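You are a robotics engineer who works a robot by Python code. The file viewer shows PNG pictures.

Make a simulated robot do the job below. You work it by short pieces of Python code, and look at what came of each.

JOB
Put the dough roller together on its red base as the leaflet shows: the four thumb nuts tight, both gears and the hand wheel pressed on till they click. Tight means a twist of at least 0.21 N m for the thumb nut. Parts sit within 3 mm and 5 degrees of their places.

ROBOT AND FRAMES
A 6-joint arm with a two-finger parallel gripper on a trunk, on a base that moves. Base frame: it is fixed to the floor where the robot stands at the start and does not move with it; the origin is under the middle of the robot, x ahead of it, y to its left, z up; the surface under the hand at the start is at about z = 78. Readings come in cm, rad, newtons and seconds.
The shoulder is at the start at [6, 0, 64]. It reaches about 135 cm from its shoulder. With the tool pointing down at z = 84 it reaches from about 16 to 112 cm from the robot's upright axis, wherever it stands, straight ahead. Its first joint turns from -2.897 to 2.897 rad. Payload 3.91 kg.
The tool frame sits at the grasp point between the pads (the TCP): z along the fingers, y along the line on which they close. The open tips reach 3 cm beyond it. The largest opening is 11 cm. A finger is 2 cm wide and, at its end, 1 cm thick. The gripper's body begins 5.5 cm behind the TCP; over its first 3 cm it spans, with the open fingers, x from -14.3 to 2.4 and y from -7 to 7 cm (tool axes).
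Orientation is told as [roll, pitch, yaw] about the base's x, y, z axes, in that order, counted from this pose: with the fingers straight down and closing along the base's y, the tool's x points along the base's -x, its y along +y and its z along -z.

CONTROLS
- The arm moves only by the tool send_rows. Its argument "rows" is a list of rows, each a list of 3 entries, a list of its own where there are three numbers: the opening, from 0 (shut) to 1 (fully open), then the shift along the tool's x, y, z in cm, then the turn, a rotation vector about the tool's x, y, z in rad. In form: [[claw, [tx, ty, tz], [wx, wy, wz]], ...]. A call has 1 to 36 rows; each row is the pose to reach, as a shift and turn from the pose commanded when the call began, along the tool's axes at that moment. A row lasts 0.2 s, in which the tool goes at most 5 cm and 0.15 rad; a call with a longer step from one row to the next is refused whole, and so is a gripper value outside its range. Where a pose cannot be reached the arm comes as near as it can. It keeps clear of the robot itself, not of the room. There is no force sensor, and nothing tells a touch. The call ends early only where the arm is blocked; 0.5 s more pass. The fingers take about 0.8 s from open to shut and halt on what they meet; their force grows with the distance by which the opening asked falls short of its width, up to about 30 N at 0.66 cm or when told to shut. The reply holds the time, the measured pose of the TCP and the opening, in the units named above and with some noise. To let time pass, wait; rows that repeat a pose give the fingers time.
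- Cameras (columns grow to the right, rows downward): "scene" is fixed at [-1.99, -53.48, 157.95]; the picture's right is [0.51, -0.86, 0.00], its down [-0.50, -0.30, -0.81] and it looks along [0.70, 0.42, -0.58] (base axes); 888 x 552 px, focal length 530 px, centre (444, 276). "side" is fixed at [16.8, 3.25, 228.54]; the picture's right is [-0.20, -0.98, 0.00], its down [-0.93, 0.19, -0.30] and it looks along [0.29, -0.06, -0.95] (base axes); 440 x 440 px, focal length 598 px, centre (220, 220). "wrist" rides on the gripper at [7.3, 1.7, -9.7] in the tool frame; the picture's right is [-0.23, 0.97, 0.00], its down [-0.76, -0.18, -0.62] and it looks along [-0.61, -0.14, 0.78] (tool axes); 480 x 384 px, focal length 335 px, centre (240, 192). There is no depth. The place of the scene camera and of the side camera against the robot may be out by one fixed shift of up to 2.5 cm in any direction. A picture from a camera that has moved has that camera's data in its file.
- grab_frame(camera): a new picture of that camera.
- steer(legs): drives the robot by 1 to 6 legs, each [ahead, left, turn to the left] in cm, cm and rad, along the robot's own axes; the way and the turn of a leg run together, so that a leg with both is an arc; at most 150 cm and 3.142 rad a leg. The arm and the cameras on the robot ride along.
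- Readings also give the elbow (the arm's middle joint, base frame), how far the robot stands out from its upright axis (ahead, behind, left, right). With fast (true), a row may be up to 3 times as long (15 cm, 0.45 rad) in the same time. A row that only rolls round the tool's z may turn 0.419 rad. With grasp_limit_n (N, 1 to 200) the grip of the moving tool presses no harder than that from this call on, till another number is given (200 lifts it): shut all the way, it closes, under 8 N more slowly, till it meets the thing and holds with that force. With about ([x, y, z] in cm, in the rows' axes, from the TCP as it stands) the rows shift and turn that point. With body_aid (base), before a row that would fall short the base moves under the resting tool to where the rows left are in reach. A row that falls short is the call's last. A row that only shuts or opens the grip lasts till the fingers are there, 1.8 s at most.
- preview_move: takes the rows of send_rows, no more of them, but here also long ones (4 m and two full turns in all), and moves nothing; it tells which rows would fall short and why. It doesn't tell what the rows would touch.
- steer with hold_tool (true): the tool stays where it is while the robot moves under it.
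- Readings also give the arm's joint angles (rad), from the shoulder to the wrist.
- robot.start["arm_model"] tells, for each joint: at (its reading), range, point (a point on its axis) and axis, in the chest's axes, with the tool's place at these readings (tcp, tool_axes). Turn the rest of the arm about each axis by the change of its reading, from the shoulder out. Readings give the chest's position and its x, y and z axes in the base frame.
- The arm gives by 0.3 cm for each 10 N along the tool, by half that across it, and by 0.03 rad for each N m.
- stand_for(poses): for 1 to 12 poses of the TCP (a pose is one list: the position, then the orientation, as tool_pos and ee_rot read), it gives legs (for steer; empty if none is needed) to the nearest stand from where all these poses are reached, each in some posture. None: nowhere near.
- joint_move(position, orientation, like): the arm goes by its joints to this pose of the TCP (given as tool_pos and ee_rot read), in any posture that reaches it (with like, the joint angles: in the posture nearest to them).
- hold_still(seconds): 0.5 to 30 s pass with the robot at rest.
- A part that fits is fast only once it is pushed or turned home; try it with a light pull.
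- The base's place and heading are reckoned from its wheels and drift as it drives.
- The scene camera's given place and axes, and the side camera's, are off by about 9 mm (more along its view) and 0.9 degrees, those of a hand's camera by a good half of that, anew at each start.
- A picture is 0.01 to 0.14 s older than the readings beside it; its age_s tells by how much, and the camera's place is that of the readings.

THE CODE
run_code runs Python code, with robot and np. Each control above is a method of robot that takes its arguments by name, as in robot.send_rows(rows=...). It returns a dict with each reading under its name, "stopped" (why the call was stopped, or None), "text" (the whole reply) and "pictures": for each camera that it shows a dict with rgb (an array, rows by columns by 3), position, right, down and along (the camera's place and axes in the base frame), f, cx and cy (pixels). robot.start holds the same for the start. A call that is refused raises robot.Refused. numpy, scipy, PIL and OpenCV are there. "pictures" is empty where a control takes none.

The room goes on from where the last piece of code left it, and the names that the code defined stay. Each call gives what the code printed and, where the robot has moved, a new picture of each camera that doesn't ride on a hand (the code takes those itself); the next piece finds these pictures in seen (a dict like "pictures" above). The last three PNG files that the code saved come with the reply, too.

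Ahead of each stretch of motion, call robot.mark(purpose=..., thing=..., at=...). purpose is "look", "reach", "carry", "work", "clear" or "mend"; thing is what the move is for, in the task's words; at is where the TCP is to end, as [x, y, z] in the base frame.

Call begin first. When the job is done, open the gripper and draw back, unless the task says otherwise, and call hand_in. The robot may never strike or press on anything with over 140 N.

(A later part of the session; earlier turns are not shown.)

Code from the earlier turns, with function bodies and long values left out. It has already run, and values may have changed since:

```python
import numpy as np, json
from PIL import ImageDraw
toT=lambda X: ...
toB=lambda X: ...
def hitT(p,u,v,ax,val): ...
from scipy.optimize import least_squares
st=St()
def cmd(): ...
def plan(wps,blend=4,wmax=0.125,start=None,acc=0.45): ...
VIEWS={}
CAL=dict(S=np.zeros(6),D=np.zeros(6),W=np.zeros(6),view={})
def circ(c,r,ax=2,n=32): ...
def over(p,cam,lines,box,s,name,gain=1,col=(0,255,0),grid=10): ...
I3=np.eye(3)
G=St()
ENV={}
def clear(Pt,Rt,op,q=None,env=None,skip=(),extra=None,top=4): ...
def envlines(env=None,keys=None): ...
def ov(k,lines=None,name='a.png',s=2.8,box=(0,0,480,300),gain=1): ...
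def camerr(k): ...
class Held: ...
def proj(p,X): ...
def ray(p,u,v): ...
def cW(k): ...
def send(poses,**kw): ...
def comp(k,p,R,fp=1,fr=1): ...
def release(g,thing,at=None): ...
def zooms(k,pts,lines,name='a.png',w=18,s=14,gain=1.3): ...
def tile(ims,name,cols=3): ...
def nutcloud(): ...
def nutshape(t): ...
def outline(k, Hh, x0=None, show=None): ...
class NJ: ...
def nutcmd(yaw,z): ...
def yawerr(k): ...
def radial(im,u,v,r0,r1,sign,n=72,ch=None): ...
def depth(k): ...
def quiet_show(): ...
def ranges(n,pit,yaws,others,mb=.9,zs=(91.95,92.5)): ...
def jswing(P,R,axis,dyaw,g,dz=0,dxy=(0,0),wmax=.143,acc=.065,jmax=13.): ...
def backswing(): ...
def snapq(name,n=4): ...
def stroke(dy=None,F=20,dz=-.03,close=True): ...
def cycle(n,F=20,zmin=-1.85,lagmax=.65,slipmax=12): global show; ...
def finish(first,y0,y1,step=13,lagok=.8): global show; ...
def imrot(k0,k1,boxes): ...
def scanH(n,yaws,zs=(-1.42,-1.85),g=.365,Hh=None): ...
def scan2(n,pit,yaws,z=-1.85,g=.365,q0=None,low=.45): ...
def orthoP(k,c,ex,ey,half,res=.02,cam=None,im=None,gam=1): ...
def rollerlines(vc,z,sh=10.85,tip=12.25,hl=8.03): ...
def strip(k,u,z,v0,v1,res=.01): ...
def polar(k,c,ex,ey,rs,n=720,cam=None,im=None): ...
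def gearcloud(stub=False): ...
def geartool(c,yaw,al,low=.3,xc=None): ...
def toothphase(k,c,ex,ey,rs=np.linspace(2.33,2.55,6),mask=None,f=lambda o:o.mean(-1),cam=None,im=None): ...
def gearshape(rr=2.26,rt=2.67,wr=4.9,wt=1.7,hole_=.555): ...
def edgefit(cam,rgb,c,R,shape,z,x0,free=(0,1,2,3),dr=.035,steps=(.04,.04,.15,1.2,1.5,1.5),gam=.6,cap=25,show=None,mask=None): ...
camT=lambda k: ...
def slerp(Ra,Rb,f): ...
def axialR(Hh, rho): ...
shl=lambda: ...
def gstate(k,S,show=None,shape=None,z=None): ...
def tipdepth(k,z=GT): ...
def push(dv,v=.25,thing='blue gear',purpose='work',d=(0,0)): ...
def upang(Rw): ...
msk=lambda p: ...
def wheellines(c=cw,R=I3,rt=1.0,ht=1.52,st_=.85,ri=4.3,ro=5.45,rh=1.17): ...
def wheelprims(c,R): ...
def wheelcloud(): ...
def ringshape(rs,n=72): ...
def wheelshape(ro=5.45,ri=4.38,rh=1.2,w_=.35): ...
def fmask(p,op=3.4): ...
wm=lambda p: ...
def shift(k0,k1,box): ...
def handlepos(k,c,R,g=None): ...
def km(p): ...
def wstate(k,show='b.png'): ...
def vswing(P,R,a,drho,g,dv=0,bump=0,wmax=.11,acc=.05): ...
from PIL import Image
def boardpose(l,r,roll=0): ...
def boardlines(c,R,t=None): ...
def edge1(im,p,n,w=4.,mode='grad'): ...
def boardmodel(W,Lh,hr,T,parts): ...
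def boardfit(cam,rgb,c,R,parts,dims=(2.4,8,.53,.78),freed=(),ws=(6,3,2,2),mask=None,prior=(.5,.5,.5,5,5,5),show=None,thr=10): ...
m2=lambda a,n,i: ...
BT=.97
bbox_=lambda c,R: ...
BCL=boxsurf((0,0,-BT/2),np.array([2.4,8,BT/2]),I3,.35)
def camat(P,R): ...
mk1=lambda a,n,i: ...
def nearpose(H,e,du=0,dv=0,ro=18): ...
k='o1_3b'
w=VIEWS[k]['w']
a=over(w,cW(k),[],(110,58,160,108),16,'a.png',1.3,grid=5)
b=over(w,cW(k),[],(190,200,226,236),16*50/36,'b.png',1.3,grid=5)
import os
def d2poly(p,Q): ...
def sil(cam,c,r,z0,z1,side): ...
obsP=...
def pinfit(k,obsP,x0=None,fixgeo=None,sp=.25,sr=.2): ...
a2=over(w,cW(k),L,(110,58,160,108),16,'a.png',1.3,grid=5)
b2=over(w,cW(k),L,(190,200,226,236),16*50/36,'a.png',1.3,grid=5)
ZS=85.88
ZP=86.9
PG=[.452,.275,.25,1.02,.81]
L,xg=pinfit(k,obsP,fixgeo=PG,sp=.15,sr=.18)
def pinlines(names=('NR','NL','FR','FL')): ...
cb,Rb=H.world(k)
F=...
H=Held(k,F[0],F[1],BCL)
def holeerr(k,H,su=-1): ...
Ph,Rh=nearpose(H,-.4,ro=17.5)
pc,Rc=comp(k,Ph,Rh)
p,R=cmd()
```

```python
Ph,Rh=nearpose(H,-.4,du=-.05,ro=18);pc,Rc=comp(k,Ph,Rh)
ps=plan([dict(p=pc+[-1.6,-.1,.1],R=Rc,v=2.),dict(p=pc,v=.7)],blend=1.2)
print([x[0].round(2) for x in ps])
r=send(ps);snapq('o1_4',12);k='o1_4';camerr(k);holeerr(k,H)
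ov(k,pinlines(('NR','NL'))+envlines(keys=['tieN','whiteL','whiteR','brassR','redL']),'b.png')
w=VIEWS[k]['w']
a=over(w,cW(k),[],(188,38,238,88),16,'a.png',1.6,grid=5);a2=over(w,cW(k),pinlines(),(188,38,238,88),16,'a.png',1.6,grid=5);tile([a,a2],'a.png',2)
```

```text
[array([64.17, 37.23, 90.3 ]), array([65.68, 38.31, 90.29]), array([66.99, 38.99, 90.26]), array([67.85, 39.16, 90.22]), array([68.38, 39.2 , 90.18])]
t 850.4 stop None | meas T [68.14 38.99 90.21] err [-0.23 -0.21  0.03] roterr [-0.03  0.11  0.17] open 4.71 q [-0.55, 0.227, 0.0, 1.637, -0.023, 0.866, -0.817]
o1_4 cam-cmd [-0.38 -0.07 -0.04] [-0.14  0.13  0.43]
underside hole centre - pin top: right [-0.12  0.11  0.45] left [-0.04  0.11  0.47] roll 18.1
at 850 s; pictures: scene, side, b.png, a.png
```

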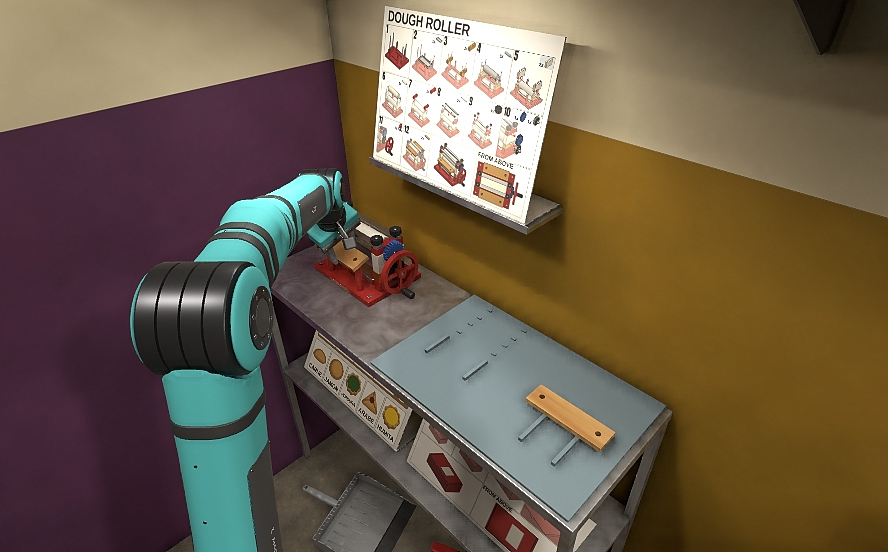

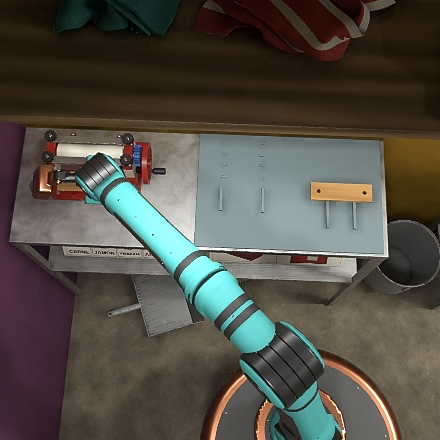

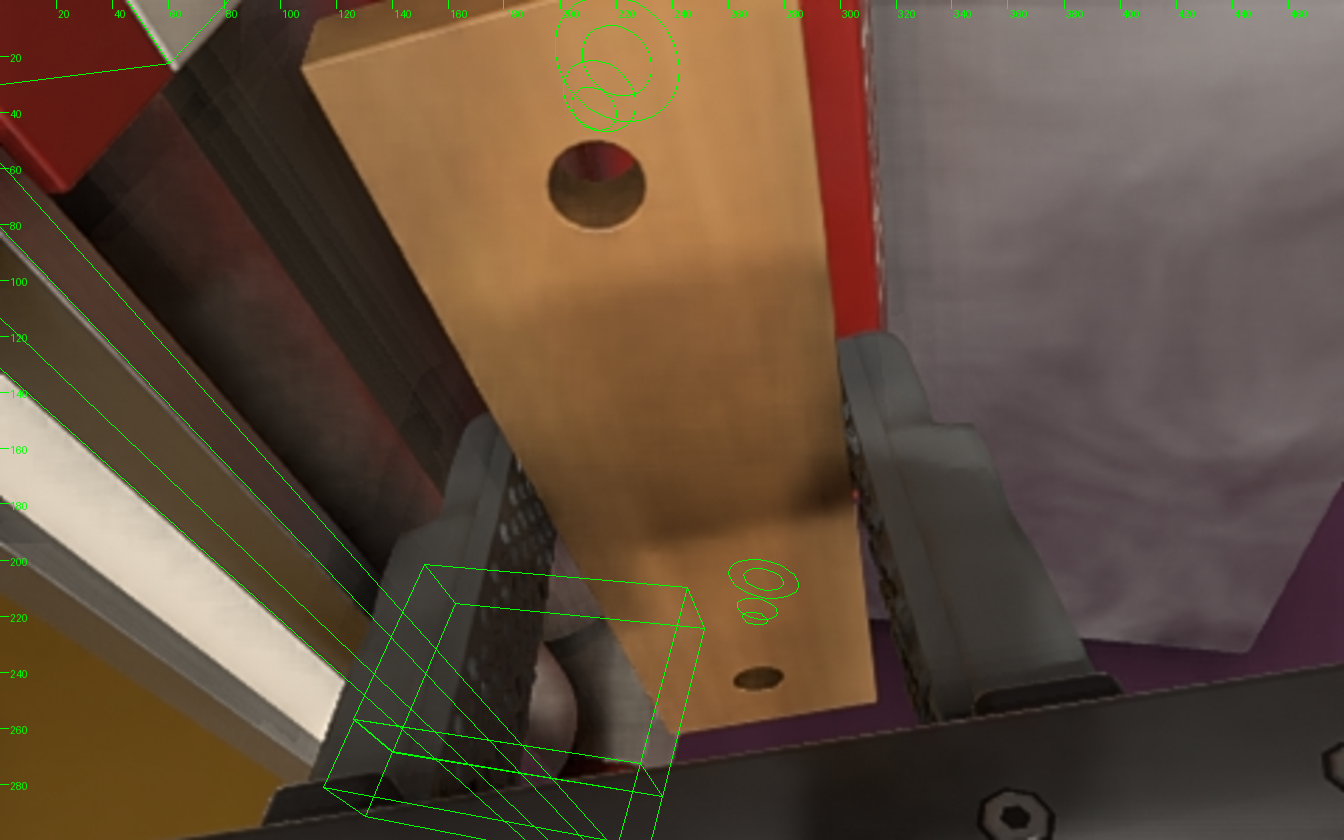

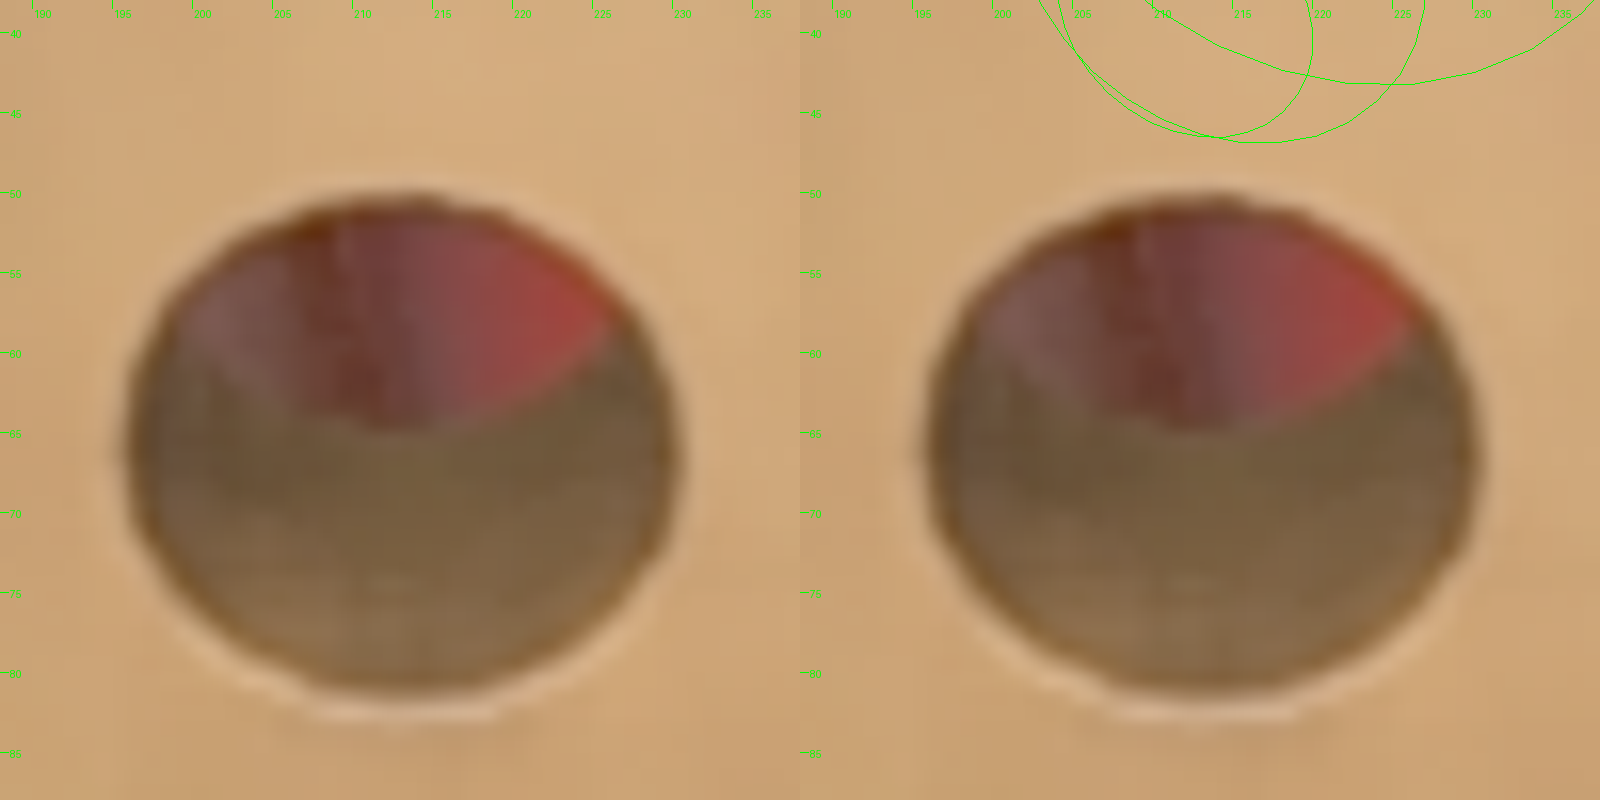

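```python
def linebundle(feats,views,fixed=(),sp=.12,sr=.15,w=(5,3,2),show=True,thr=6):
    # feats: name -> (point, axis, sigma); views: key -> {name: (x0,y0,x1,y1) rough picture segment}
    names=list(feats);keys=[k for k in views if k not in fixed];obs=[]
    for k,d in views.items():
        im=VIEWS[k]['w']['rgb'].astype(np.float32)
        for n,seg in d.items():
            a,b=np.array(seg[:2],float),np.array(seg[2:4],float);t=(b-a)/np.linalg.norm(b-a);N=np.array([-t[1],t[0]]);m=max(3,int(np.linalg.norm(b-a)/5));E=[]
            for p in np.linspace(a,b,m):
                s,g=edge1(im,p,N,seg[4] if len(seg)>4 else 2.5)
                if s is not None and g>thr: E.append(p+s*N)
            E=np.array(E)
            if len(E)<2: print('no edge',k,n);continue
            obs.append((k,n,E))
    def lineof(n,o):
        p,ax,sg=feats[n];e=np.eye(3);return np.array(p,float)+o[0]*e[(ax+1)%3]+o[1]*e[(ax+2)%3],e[ax]
    def f(x,det=False):
        for i,k in enumerate(keys): CAL['view'][k]=x[6*i:6*i+6]
        off=x[6*len(keys):].reshape(-1,2);out=[];cams={k:cW(k) for k in views};D={}
        for k,n,E in obs:
            p,d=lineof(n,off[names.index(n)]);c=cams[k];o=toT(c['position']);nn=np.cross(p-o,d);nn/=np.linalg.norm(nn)
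            r=np.array([toT(ray(c,*e)[1])@nn for e in E])*c['f'];out+=list(r/(.35*np.sqrt(max(1,len(E)/3))));D[k,n]=(len(E),r.mean().round(2),r.std().round(2))
        for i in range(len(keys)): out+=list(x[6*i:6*i+3]/sp)+list(x[6*i+3:6*i+6]/sr)
        for n,o in zip(names,off): out+=list(o/feats[n][2])
        return D if det else np.array(out)
    s=least_squares(f,np.zeros(6*len(keys)+2*len(names)),loss='soft_l1');D=f(s.x,True);sd=np.sqrt(np.diag(np.linalg.inv(s.jac.T@s.jac)))
    for i,k in enumerate(keys): print(k,s.x[6*i:6*i+6].round(2),'sd',sd[6*i:6*i+6].round(2))
    print({n:o.round(2).tolist() for n,o in zip(names,s.x[6*len(keys):].reshape(-1,2))});print({a+' '+b:tuple(float(x) for x in v) for (a,b),v in D.items()})
    return obs,{n:lineof(n,o) for n,o in zip(names,s.x[6*len(keys):].reshape(-1,2))}
for kk,nm in(('o1_3b','a.png'),('o1_4','b.png')): over(VIEWS[kk]['w'],cW(kk),[],(0,0,480,300),3.5,nm,1.7,grid=20)
for kk,pts in(('o1_3b',[(451,10),(392,215),(312,231.5)]),('o1_4',[(470,186),(347,233),(300,228),(314,80)])):
    print(kk,[hitT(cW(kk),*p,2,78.).round(2) for p in pts])
```

```text
o1_3b [array([55.38, 36.82, 78.  ]), array([55.28, 56.62, 78.  ]), array([63.12, 61.83, 78.  ])]
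o1_4 [array([55.54, 54.04, 78.  ]), array([64.66, 63.93, 78.  ]), array([69.89, 63.87, 78.  ]), array([67.18, 43.37, 78.  ])]
at 850 s; pictures: a.png, b.png
```

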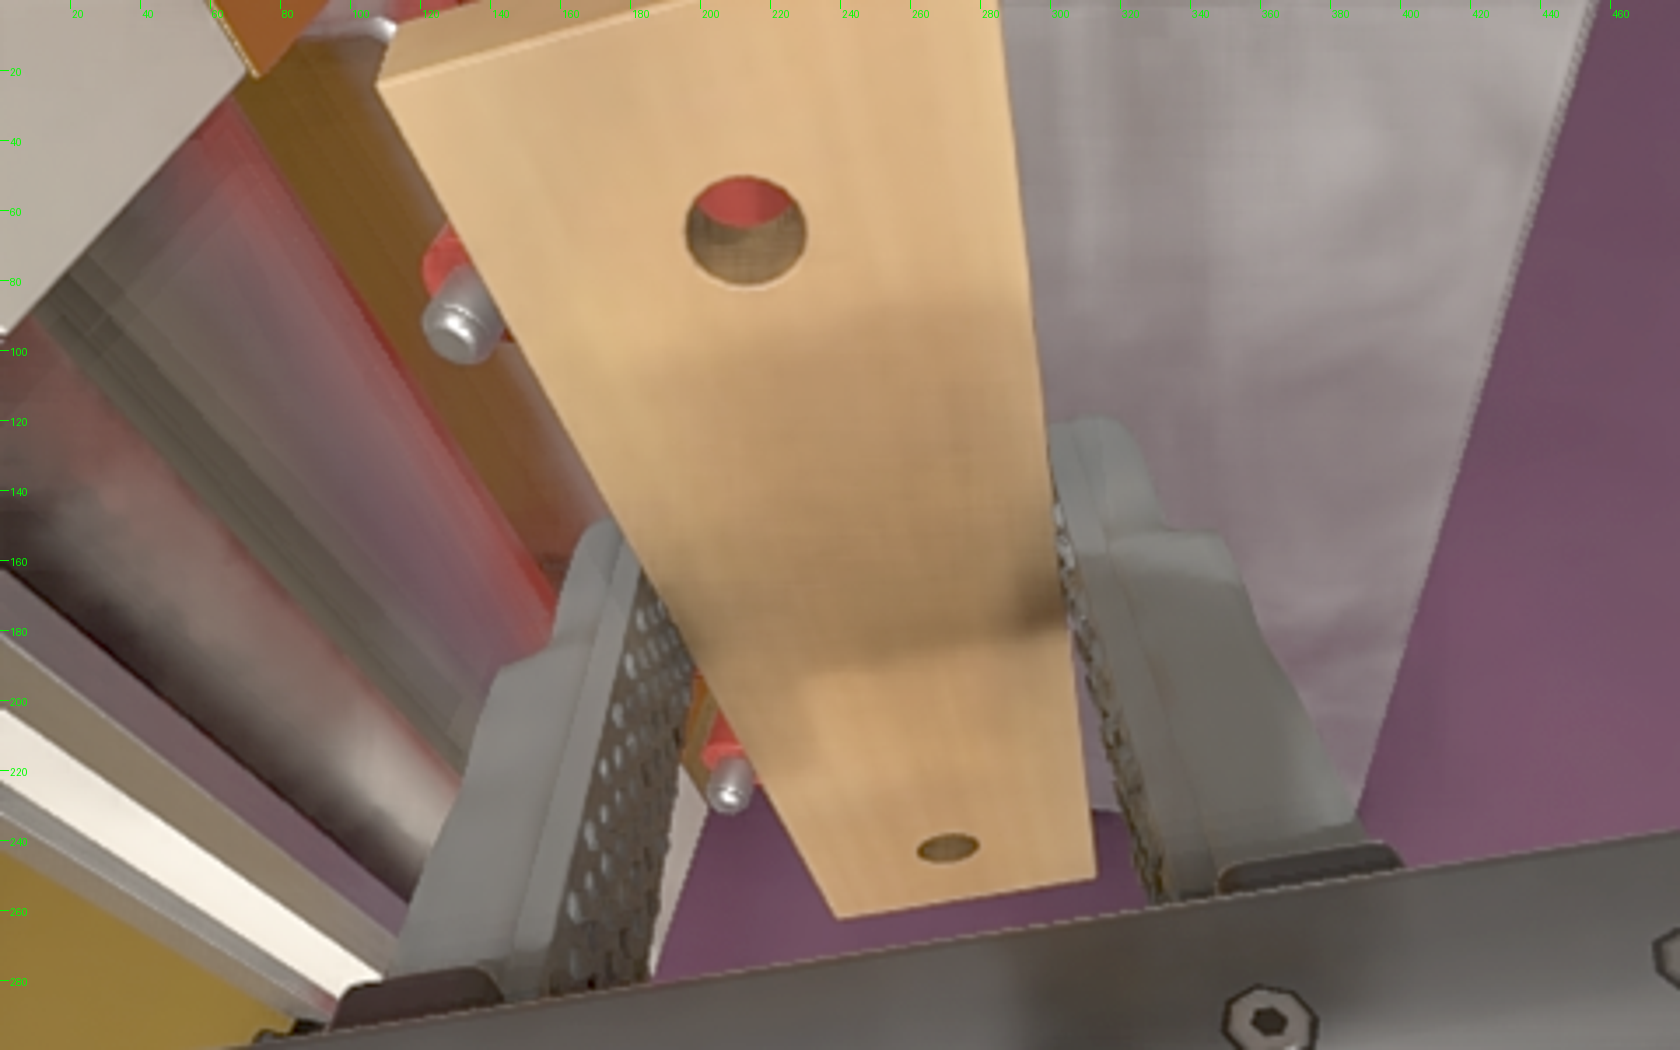

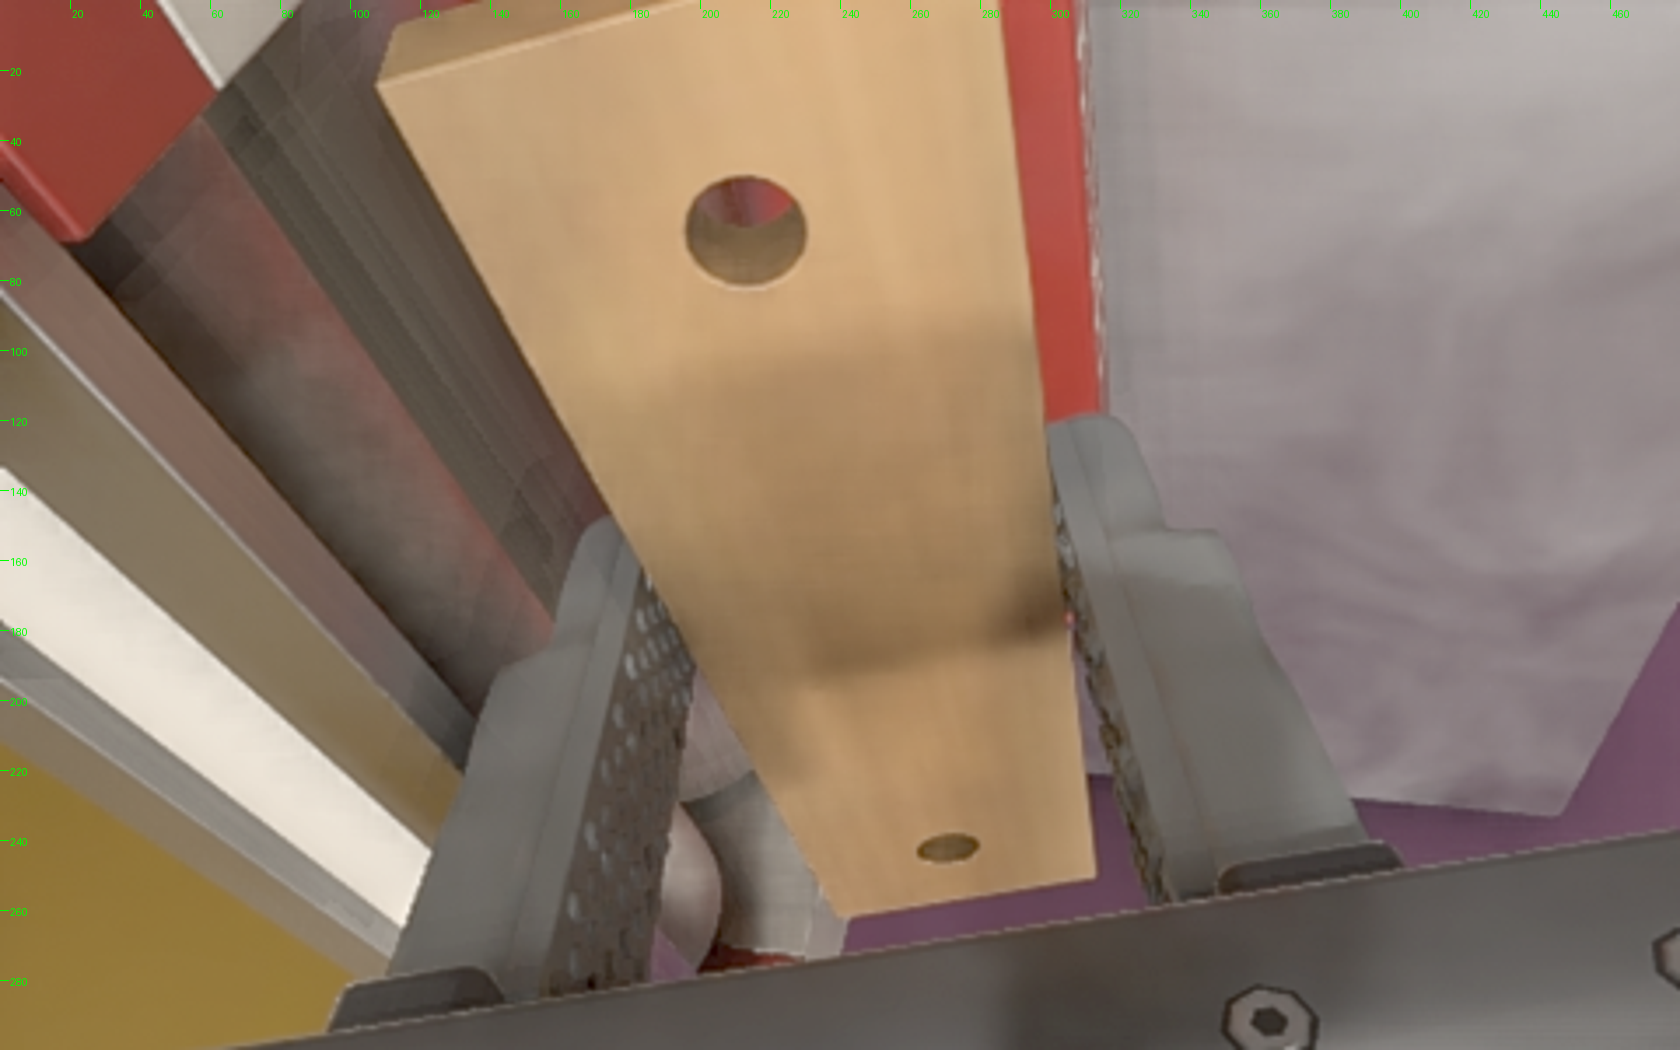

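```python
s35=lambda *a:tuple(x/3.5 for x in a)
feats=dict(tNf=((73.7,40,91.95),1,.07),tNb=((71.9,40,91.55),1,.07),tFn=((77.5,40,91.95),1,.1),tFf=((79.3,40,91.95),1,.07),
 wR=((71.6,32.41,87),2,.07),wRt=((75,31,89.7),1,9.),wL=((71.6,51.41,87),2,.07),front=((55.35,40,78.),1,.15),left=((60,61.9,78.),0,.15))
feats['wRt']=((71.6,31,89.7),1,.07)
views={'o1_3b':dict(tNf=s35(20,723,360,960),tNb=s35(20,585,390,888),tFn=s35(20,797,320,985),tFf=s35(20,866,270,1010),wR=s35(20,320,225,98),wL=s35(700,835,662,950),front=s35(1500,330,1370,770),left=s35(1096,810,1114,811)),
 'o1_4':dict(tNf=s35(20,483,410,835),tNb=s35(90,266,455,690),tFn=s35(20,637,385,912),tFf=s35(20,757,340,965),wR=s35(232,78,292,12),wL=s35(846,926,842,948),front=s35(1670,620,1572,795),left=s35(1370,799,1540,813))}
feats.pop('wRt')
obs,ln=linebundle(feats,views,fixed=('o1_3b',));camerr('o1_4');holeerr('o1_4',H)
# the corner of the right white block
X=hitT(cW('o1_3b'),2.2,95.3,2,89.7);print(X,proj(cW('o1_4'),toB(X)))
zooms('o1_4',[X],[],'a.png');zooms('o1_3b',[X+[0,0,-.5]],[],'b.png')
```

```text
o1_4 [ 0.01 -0.05 -0.24  0.08  0.07 -0.02] sd [0.05 0.04 0.04 0.11 0.1  0.1 ]
{'tNf': [0.03, 0.03], 'tNb': [-0.12, -0.01], 'tFn': [-0.15, -0.73], 'tFf': [0.08, 0.02], 'wR': [0.03, -0.09], 'wL': [-0.07, 0.0], 'front': [-0.13, -0.13], 'left': [-0.02, -0.07]}
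{'o1_3b tNf': (23.0, -0.06, 0.04), 'o1_3b tNb': (27.0, -0.06, 0.08), 'o1_3b tFn': (20.0, 0.21, 0.03), 'o1_3b tFf': (16.0, -0.05, 0.06), 'o1_3b wR': (17.0, 0.01, 0.09), 'o1_3b wL': (6.0, 0.07, 0.04), 'o1_3b front': (26.0, -0.1, 0.12), 'o1_3b left': (3.0, 0.12, 0.11), 'o1_4 tNf': (30.0, 0.05, 0.04), 'o1_4 tNb': (18.0, 0.02, 0.08), 'o1_4 tFn': (26.0, -0.17, 0.03), 'o1_4 tFf': (21.0, 0.07, 0.08), 'o1_4 wR': (5.0, 0.02, 0.05), 'o1_4 wL': (3.0, -0.1, 0.11), 'o1_4 front': (11.0, 0.12, 0.11), 'o1_4 left': (9.0, -0.09, 0.12)}
o1_4 cam-cmd [-0.48 -0.3   0.03] [-0.23  0.17  0.48]
underside hole centre - pin top: right [-0.21 -0.12  0.51] left [-0.14 -0.12  0.52] roll 18.1
[71.5  32.27 89.7 ] [64.46 24.17]
[71.5  32.27 89.7 ] [64.46 24.17] (46, 6)
[71.5  32.27 89.2 ] [10.63 86.16] (-8, 68)
at 850 s; pictures: a.png, b.png
```

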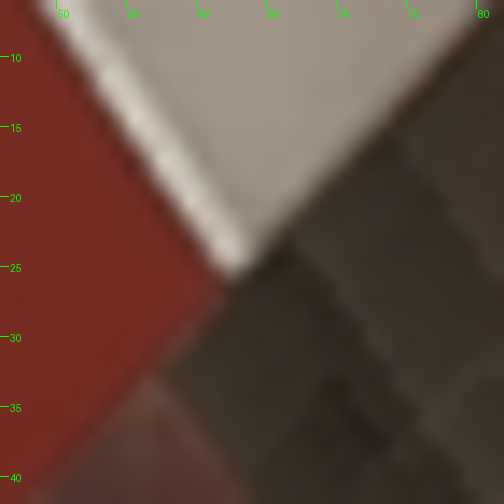

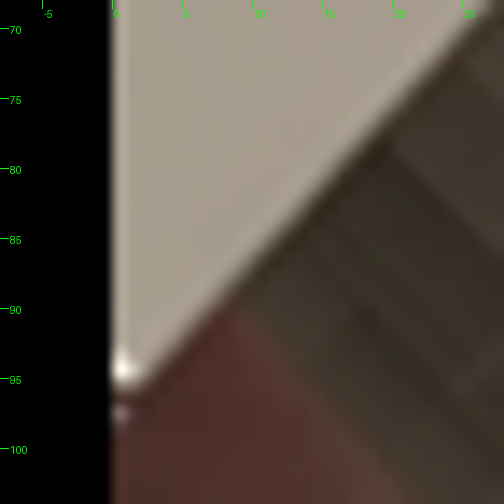

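```python
k='o1_4'
P1,R1=nearpose(H,-.25,du=0,ro=18);p1,Rc=comp(k,P1,R1)
P2,R2=nearpose(H,.3,du=0,ro=18);p2,_=comp(k,P2,R2)
print(cmd()[0],p1,p2)
r=send([(p1,Rc,0.),((p1+p2)/2,Rc,0.),(p2,Rc,0.)]);snapq('o1_5',12);k='o1_5';camerr(k)
views['o1_5']=None
def predsegs(k,k0,segs,ln):
    out={};c0=cW(k0);c=cW(k)
    for n,sg in segs.items():
        p,d=ln[n];P=[]
        for e in(sg[:2],sg[2:4]):
            o,r_=ray(c0,*e);o=toT(o);r_=toT(r_);t=np.linalg.lstsq(np.stack([d,-r_],1),o-p,rcond=None)[0];P+=list(proj(c,toB(p+t[0]*d)))
        out[n]=tuple(P)+(4.,)
    return out
views['o1_5']=predsegs(k,'o1_4',views['o1_4'],ln)
ov(k,pinlines(('NR','NL')),'b.png',gain=1.5);im=Image.open('b.png');d=ImageDraw.Draw(im)
for sg in views['o1_5'].values(): d.line([x*2.8 for x in sg[:4]],fill=(255,0,255))
im.save('b.png')
w=VIEWS[k]['w'];a=over(w,cW(k),[],(188,38,238,88),16,'a.png',1.6,grid=5);a2=over(w,cW(k),pinlines(),(188,38,238,88),16,'a.png',1.6,grid=5);tile([a,a2],'a.png',2)
cb,Rb=H.world(k)
F=boardfit(cW(k),VIEWS[k]['w']['rgb'],cb,Rb,['hL','hR','R','L','far','near'],dims=(2.4,8.01,.54,.95),mask=mk1,prior=(.5,.5,.5,5,.3,5))
```

```text
[68.38 39.2  90.18] [68.57 39.32 89.92] [68.57 39.32 89.37]
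t 851.6 stop None | meas T [68.38 39.16 89.48] err [-0.18 -0.16  0.11] roterr [0.07 0.28 0.12] open 4.71 q [-0.548, 0.232, 0.0, 1.642, -0.016, 0.857, -0.826]
o1_5 cam-cmd [-0.23 -0.09  0.19] [0.01 0.26 0.28]
shift [-0.01 -0.    0.01] rot [-0.06 -0.08  0.03] dims [2.4  8.01 0.54 0.95] sd [0.   0.01 0.01 0.05 0.19 0.03 0.   0.   0.   0.  ] {'hL': (24, 0.28), 'hR': (24, 0.16), 'R': (6, 0.23), 'L': (15, 0.2), 'far': (24, 0.19), 'near': (23, 0.13)}
at 852 s; pictures: scene, side, b.png, a.png
```

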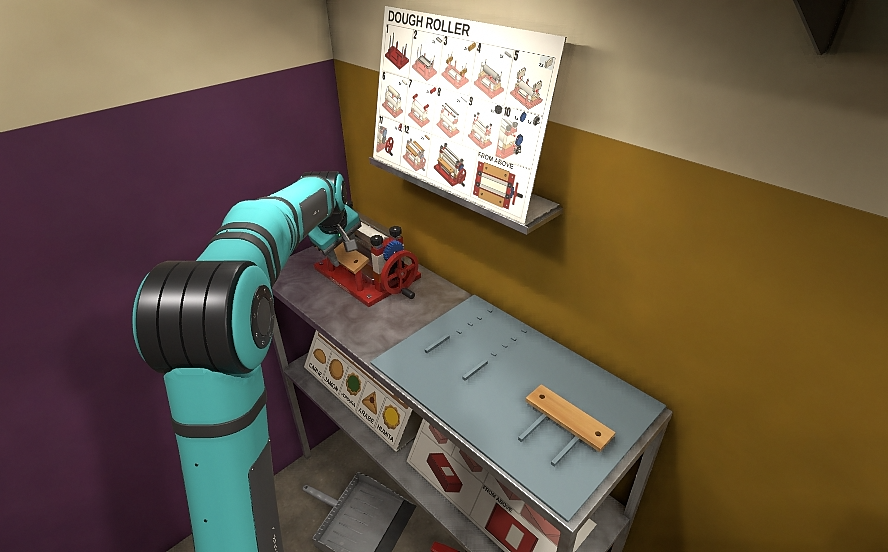

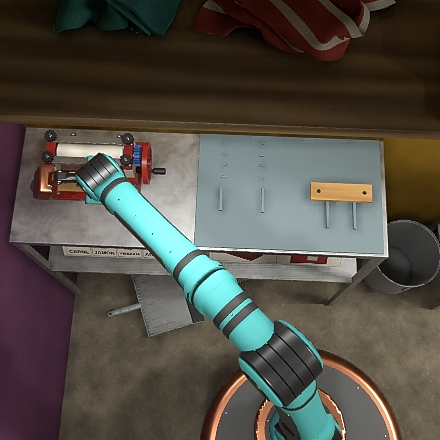

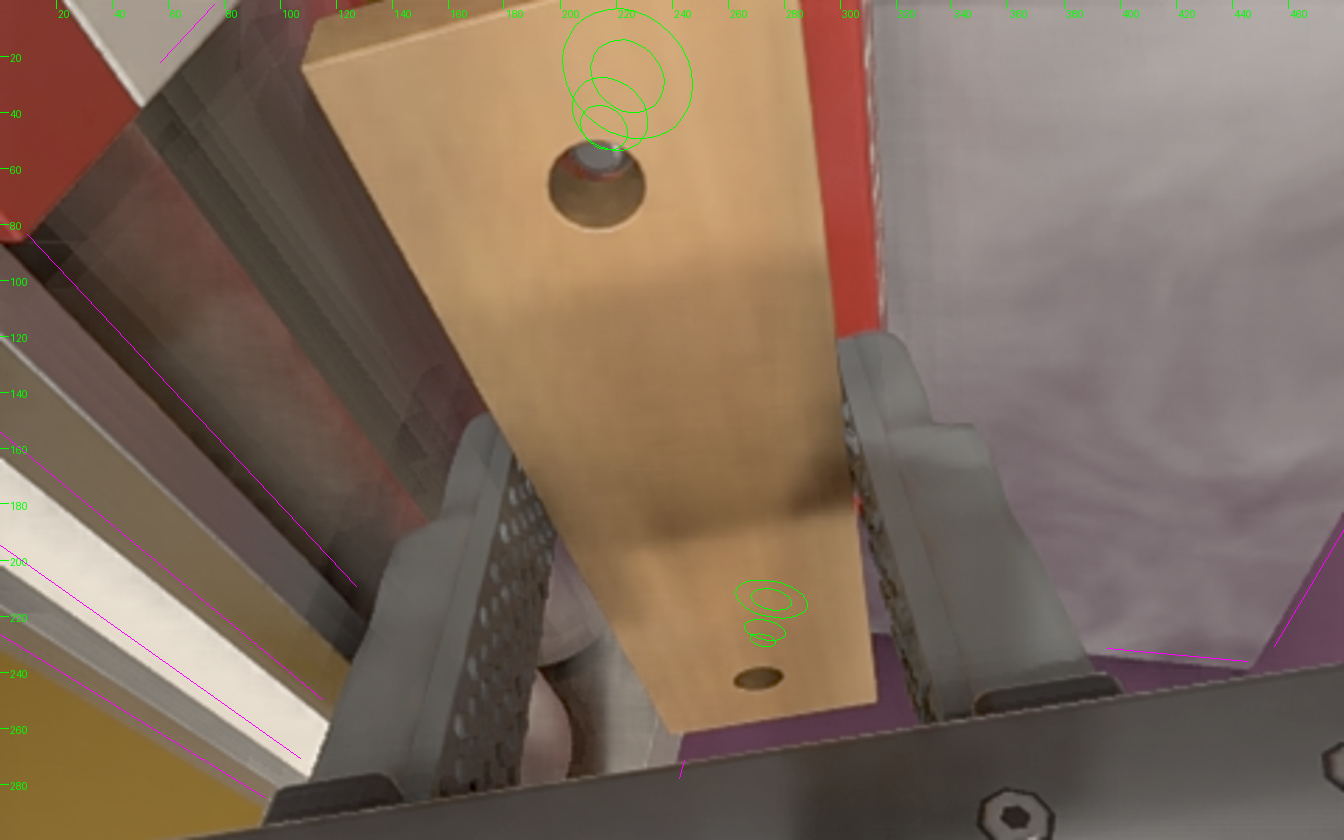

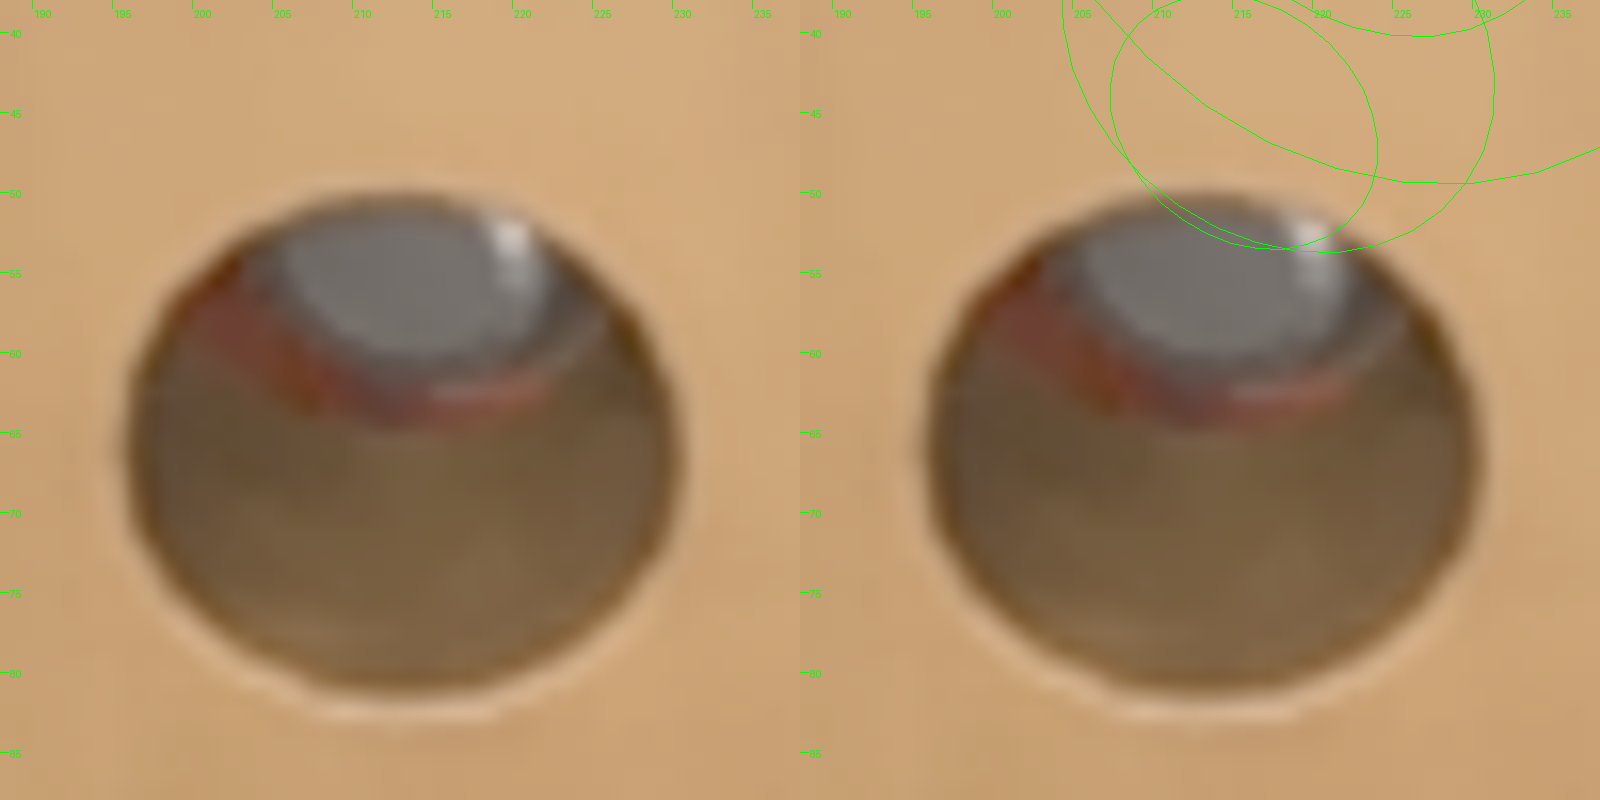

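```python
s28=lambda *a:tuple(x/2.8 for x in a)
views['o1_5']=dict(tNf=s28(15,470,315,710),tNb=s28(30,268,350,630),tFn=s28(15,575,300,772),tFf=s28(15,656,250,803),wR=s28(155,95,220,22),wL=s28(680,740,677,760),front=s28(1335,527,1262,652),left=s28(1100,655,1240,667))
obs,ln=linebundle(feats,views,fixed=('o1_3b',));camerr('o1_5');holeerr('o1_5',H)
a=over(w,cW(k),[],(188,38,238,88),16,'a.png',1.6,grid=5);a2=over(w,cW(k),pinlines(),(188,38,238,88),16,'a.png',1.6,grid=5);tile([a,a2],'a.png',2)
for e in(.3,.65):
  for ro in(18,16.5):
    P,R=nearpose(H,e,ro=ro);print(e,ro,clear(P,R,4.75,st.q,extra=H.cloud,skip=('pins',),top=3),clear(P,R,5.3,st.q,top=1))
```

```text
o1_4 [ 0.01 -0.06 -0.23  0.06  0.06 -0.03] sd [0.04 0.04 0.04 0.11 0.1  0.09]
o1_5 [ 0.16 -0.19 -0.2   0.09  0.16 -0.06] sd [0.05 0.04 0.04 0.12 0.1  0.1 ]
{'tNf': [0.03, 0.03], 'tNb': [-0.12, -0.01], 'tFn': [-0.15, -0.73], 'tFf': [0.08, 0.03], 'wR': [0.03, -0.09], 'wL': [-0.06, 0.01], 'front': [-0.22, -0.15], 'left': [-0.02, -0.06]}
{'o1_3b tNf': (23.0, -0.07, 0.04), 'o1_3b tNb': (27.0, -0.06, 0.08), 'o1_3b tFn': (20.0, 0.21, 0.03), 'o1_3b tFf': (16.0, -0.04, 0.06), 'o1_3b wR': (17.0, 0.02, 0.09), 'o1_3b wL': (6.0, 0.04, 0.04), 'o1_3b front': (26.0, -0.11, 0.13), 'o1_3b left': (3.0, 0.16, 0.11), 'o1_4 tNf': (30.0, 0.03, 0.03), 'o1_4 tNb': (18.0, 0.03, 0.08), 'o1_4 tFn': (26.0, -0.17, 0.03), 'o1_4 tFf': (21.0, 0.1, 0.08), 'o1_4 wR': (5.0, 0.0, 0.05), 'o1_4 wL': (3.0, -0.05, 0.11), 'o1_4 front': (11.0, 0.06, 0.11), 'o1_4 left': (9.0, -0.05, 0.12), 'o1_5 tNf': (27.0, 0.02, 0.04), 'o1_5 tNb': (15.0, -0.0, 0.06), 'o1_5 tFn': (24.0, 0.0, 0.03), 'o1_5 tFf': (19.0, -0.04, 0.05), 'o1_5 wR': (6.0, 0.0, 0.07), 'o1_5 wL': (3.0, -0.03, 0.06), 'o1_5 front': (10.0, 0.07, 0.05), 'o1_5 left': (10.0, -0.07, 0.13)}
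o1_5 cam-cmd [-0.46 -0.33  0.08] [-0.1   0.32  0.42]
underside hole centre - pin top: right [ 0.01 -0.02 -0.26] left [ 0.02 -0.02 -0.23] roll 17.8
0.3 18 [(0.44, 'pegs', 'held'), (0.47, 'tieN', 'fing'), (0.52, 'whiteL', 'held')] [(0.19, 'tieN', 'fing')]
0.3 16.5 [(0.37, 'tieN', 'fing'), (0.47, 'pegs', 'held'), (0.51, 'whiteL', 'held')] [(0.1, 'tieN', 'fing')]
0.65 18 [(0.16, 'pegs', 'held'), (0.52, 'whiteL', 'held'), (0.52, 'whiteR', 'held')] [(0.3, 'tieN', 'fing')]
0.65 16.5 [(0.18, 'pegs', 'held'), (0.46, 'tieN', 'fing'), (0.51, 'whiteL', 'held')] [(0.19, 'tieN', 'fing')]
at 852 s; pictures: a.png
```

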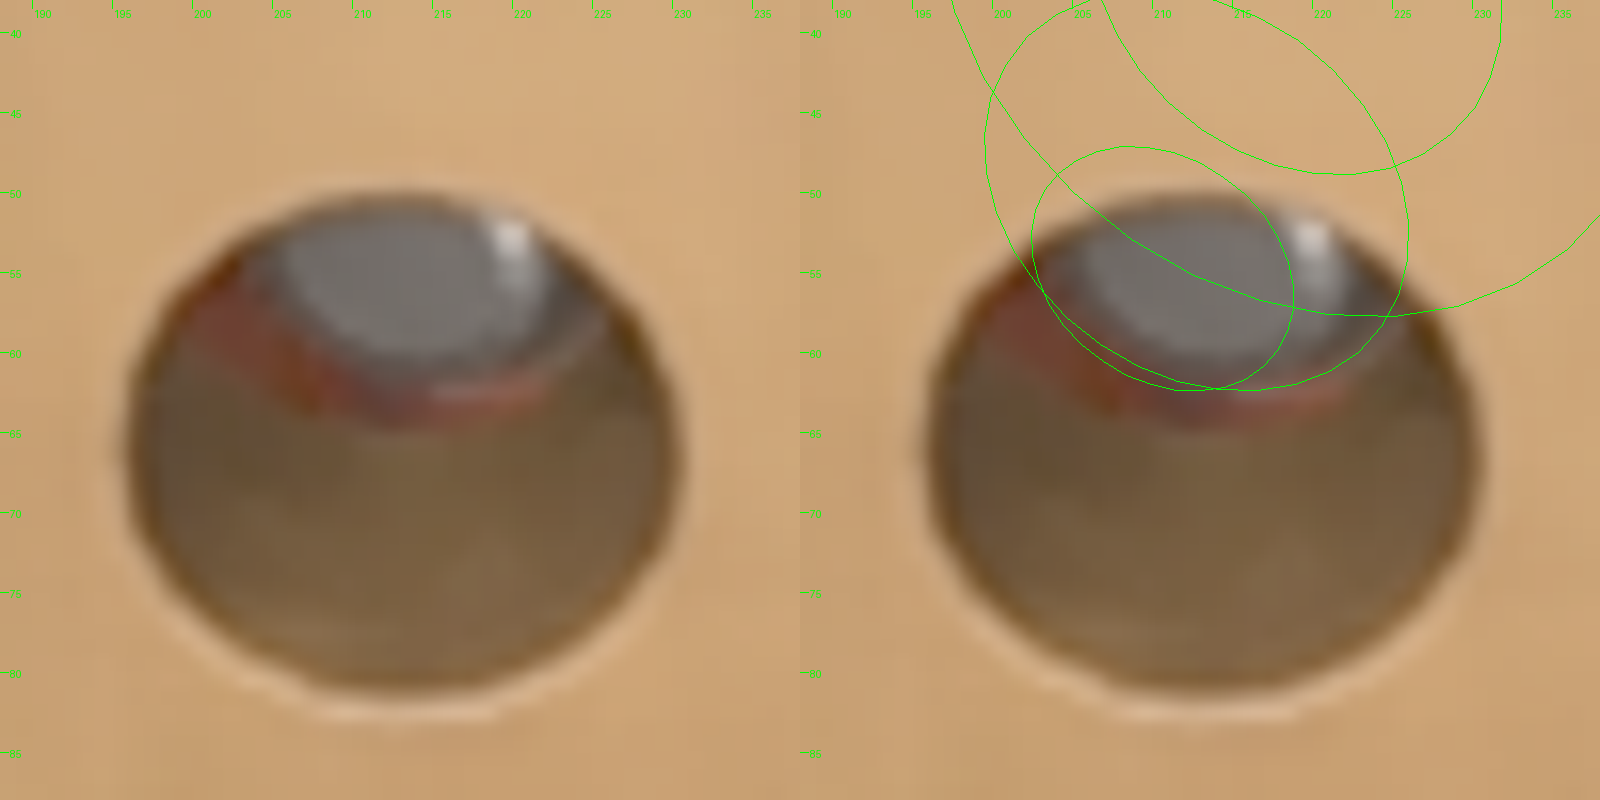

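```python
p,R=cmd()
r=send([(p+[-.01,.01,-.22],R,0.),(p+[-.02,.02,-.42],R,0.)]);snapq('o1_6',12);k='o1_6';camerr(k)
CAL['view'][k]=CAL['view']['o1_5'].copy()
cb,Rb=H.world(k)
F=boardfit(cW(k),VIEWS[k]['w']['rgb'],cb,Rb,['hL','hR','R','L','far','near'],dims=(2.4,8.01,.54,.95),mask=mk1,prior=(.5,.5,.5,5,1,5))
over(VIEWS[k]['w'],cW(k),[],(0,0,480,300),2.8,'b.png',1.5,grid=20)
w=VIEWS[k]['w'];a=over(w,cW(k),[],(188,38,238,88),16,'a.png',1.6,grid=5);a2=over(w,cW(k),[],(246,216,296,266),16,'a.png',1.6,grid=5);tile([a,a2],'a.png',2)
```

```text
t 852.3 stop None | meas T [68.33 39.13 89.14] err [-0.21 -0.2   0.19] roterr [-0.04  0.22  0.11] open 4.71 q [-0.548, 0.234, 0.0, 1.648, -0.017, 0.848, -0.824]
o1_6 cam-cmd [-0.36 -0.14  0.16] [-0.03  0.27  0.32]
shift [-0.01 -0.    0.01] rot [-0.06 -0.09  0.03] dims [2.4  8.01 0.54 0.95] sd [0.   0.01 0.01 0.05 0.23 0.03 0.   0.   0.   0.  ] {'hL': (24, 0.28), 'hR': (23, 0.2), 'R': (6, 0.2), 'L': (15, 0.21), 'far': (24, 0.16), 'near': (23, 0.14)}
at 852 s; pictures: scene, side, b.png, a.png
```

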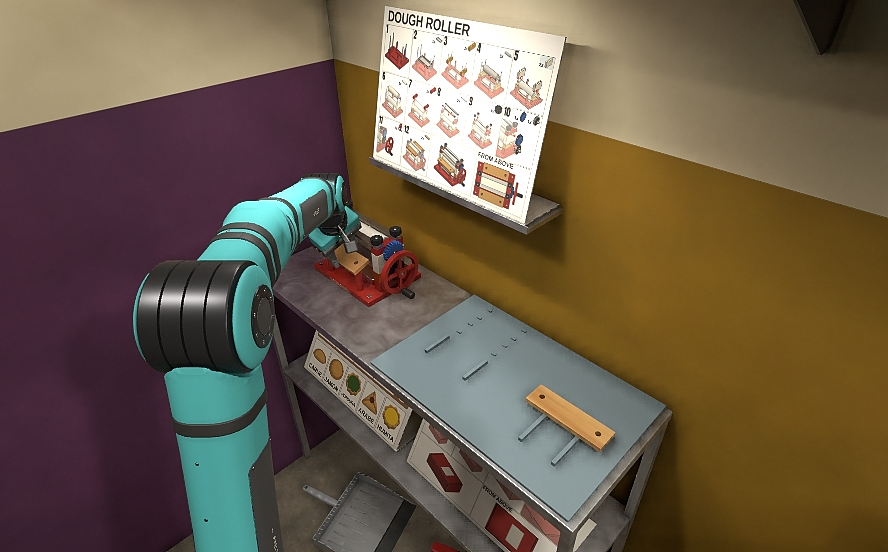

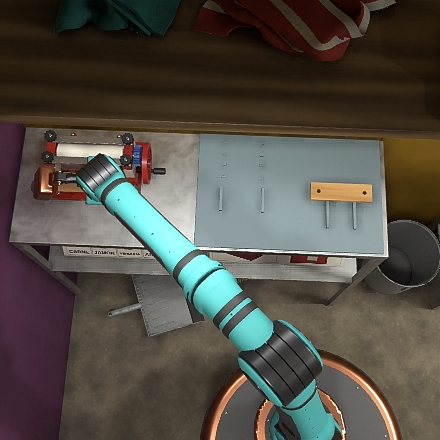

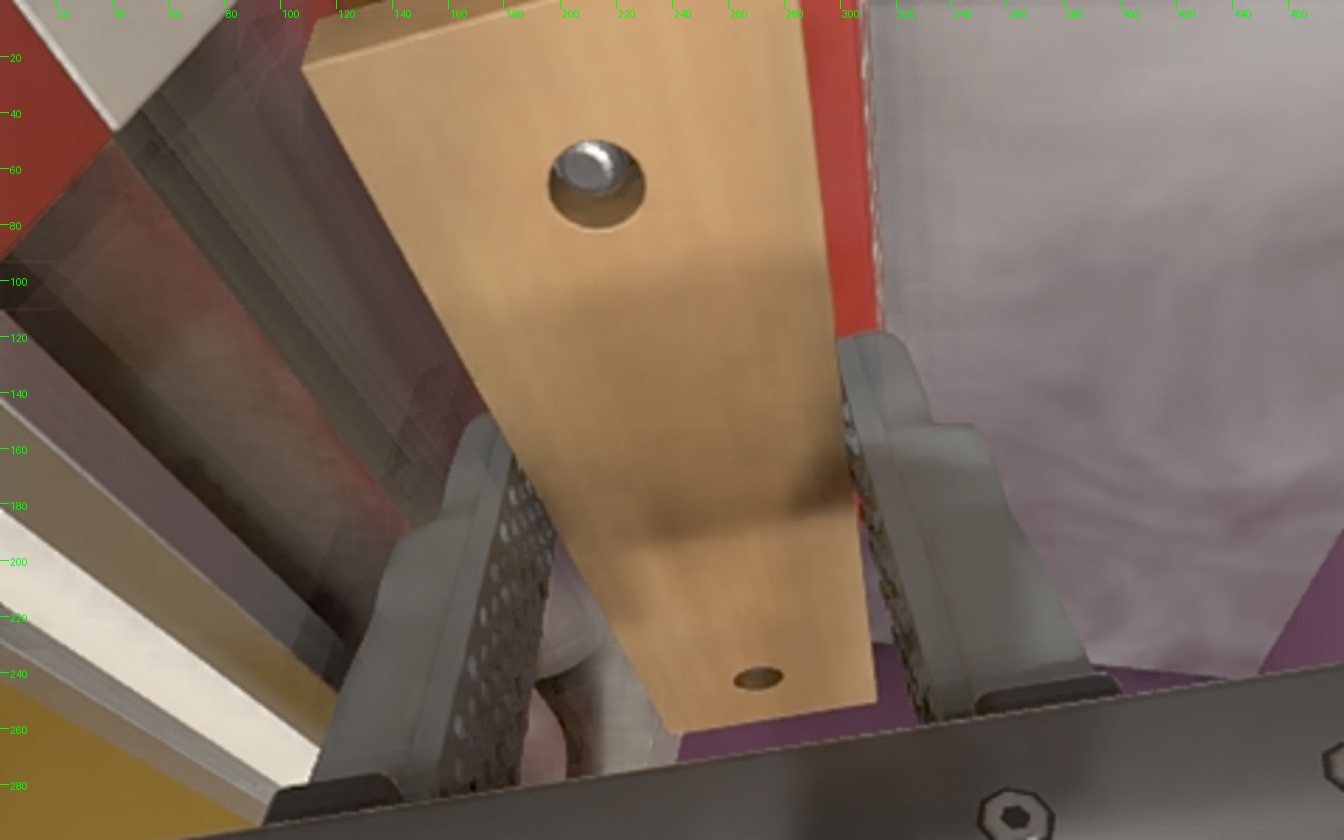

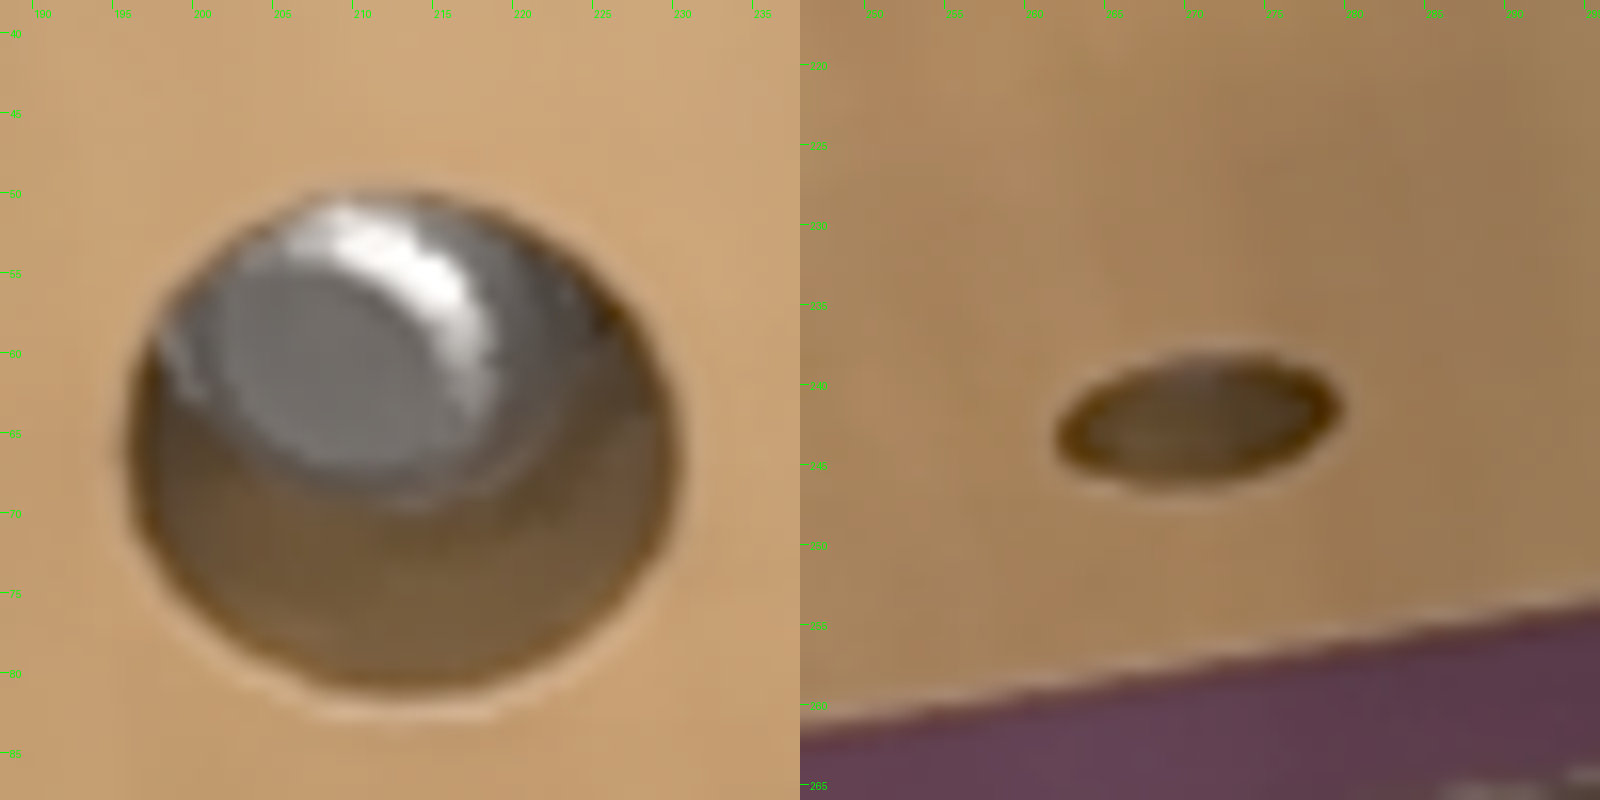

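```python
p,R=cmd()
r=release(.481,'wooden board',p-R[:,2]*5);snapq('o1_7',8);k='o1_7';camerr(k)
CAL['view'][k]=CAL['view']['o1_5'].copy()
cN=np.array([G.cu-6.6,G.cv,ZS+.96])
over(VIEWS[k]['w'],cW(k),boardlines(cN,I3),(0,0,480,300),2.8,'a.png',1.5,grid=20)
```

```text
t 852.9 stop None | meas T [68.4  39.05 88.84] err [-0.15 -0.29 -0.11] roterr [-0.04  0.27  0.12] open 5.3 q [-0.548, 0.236, 0.0, 1.648, -0.017, 0.848, -0.824]
o1_7 cam-cmd [-0.17 -0.03  0.09] [-0.11  0.19  0.38]
at 853 s; pictures: scene, side, a.png
```

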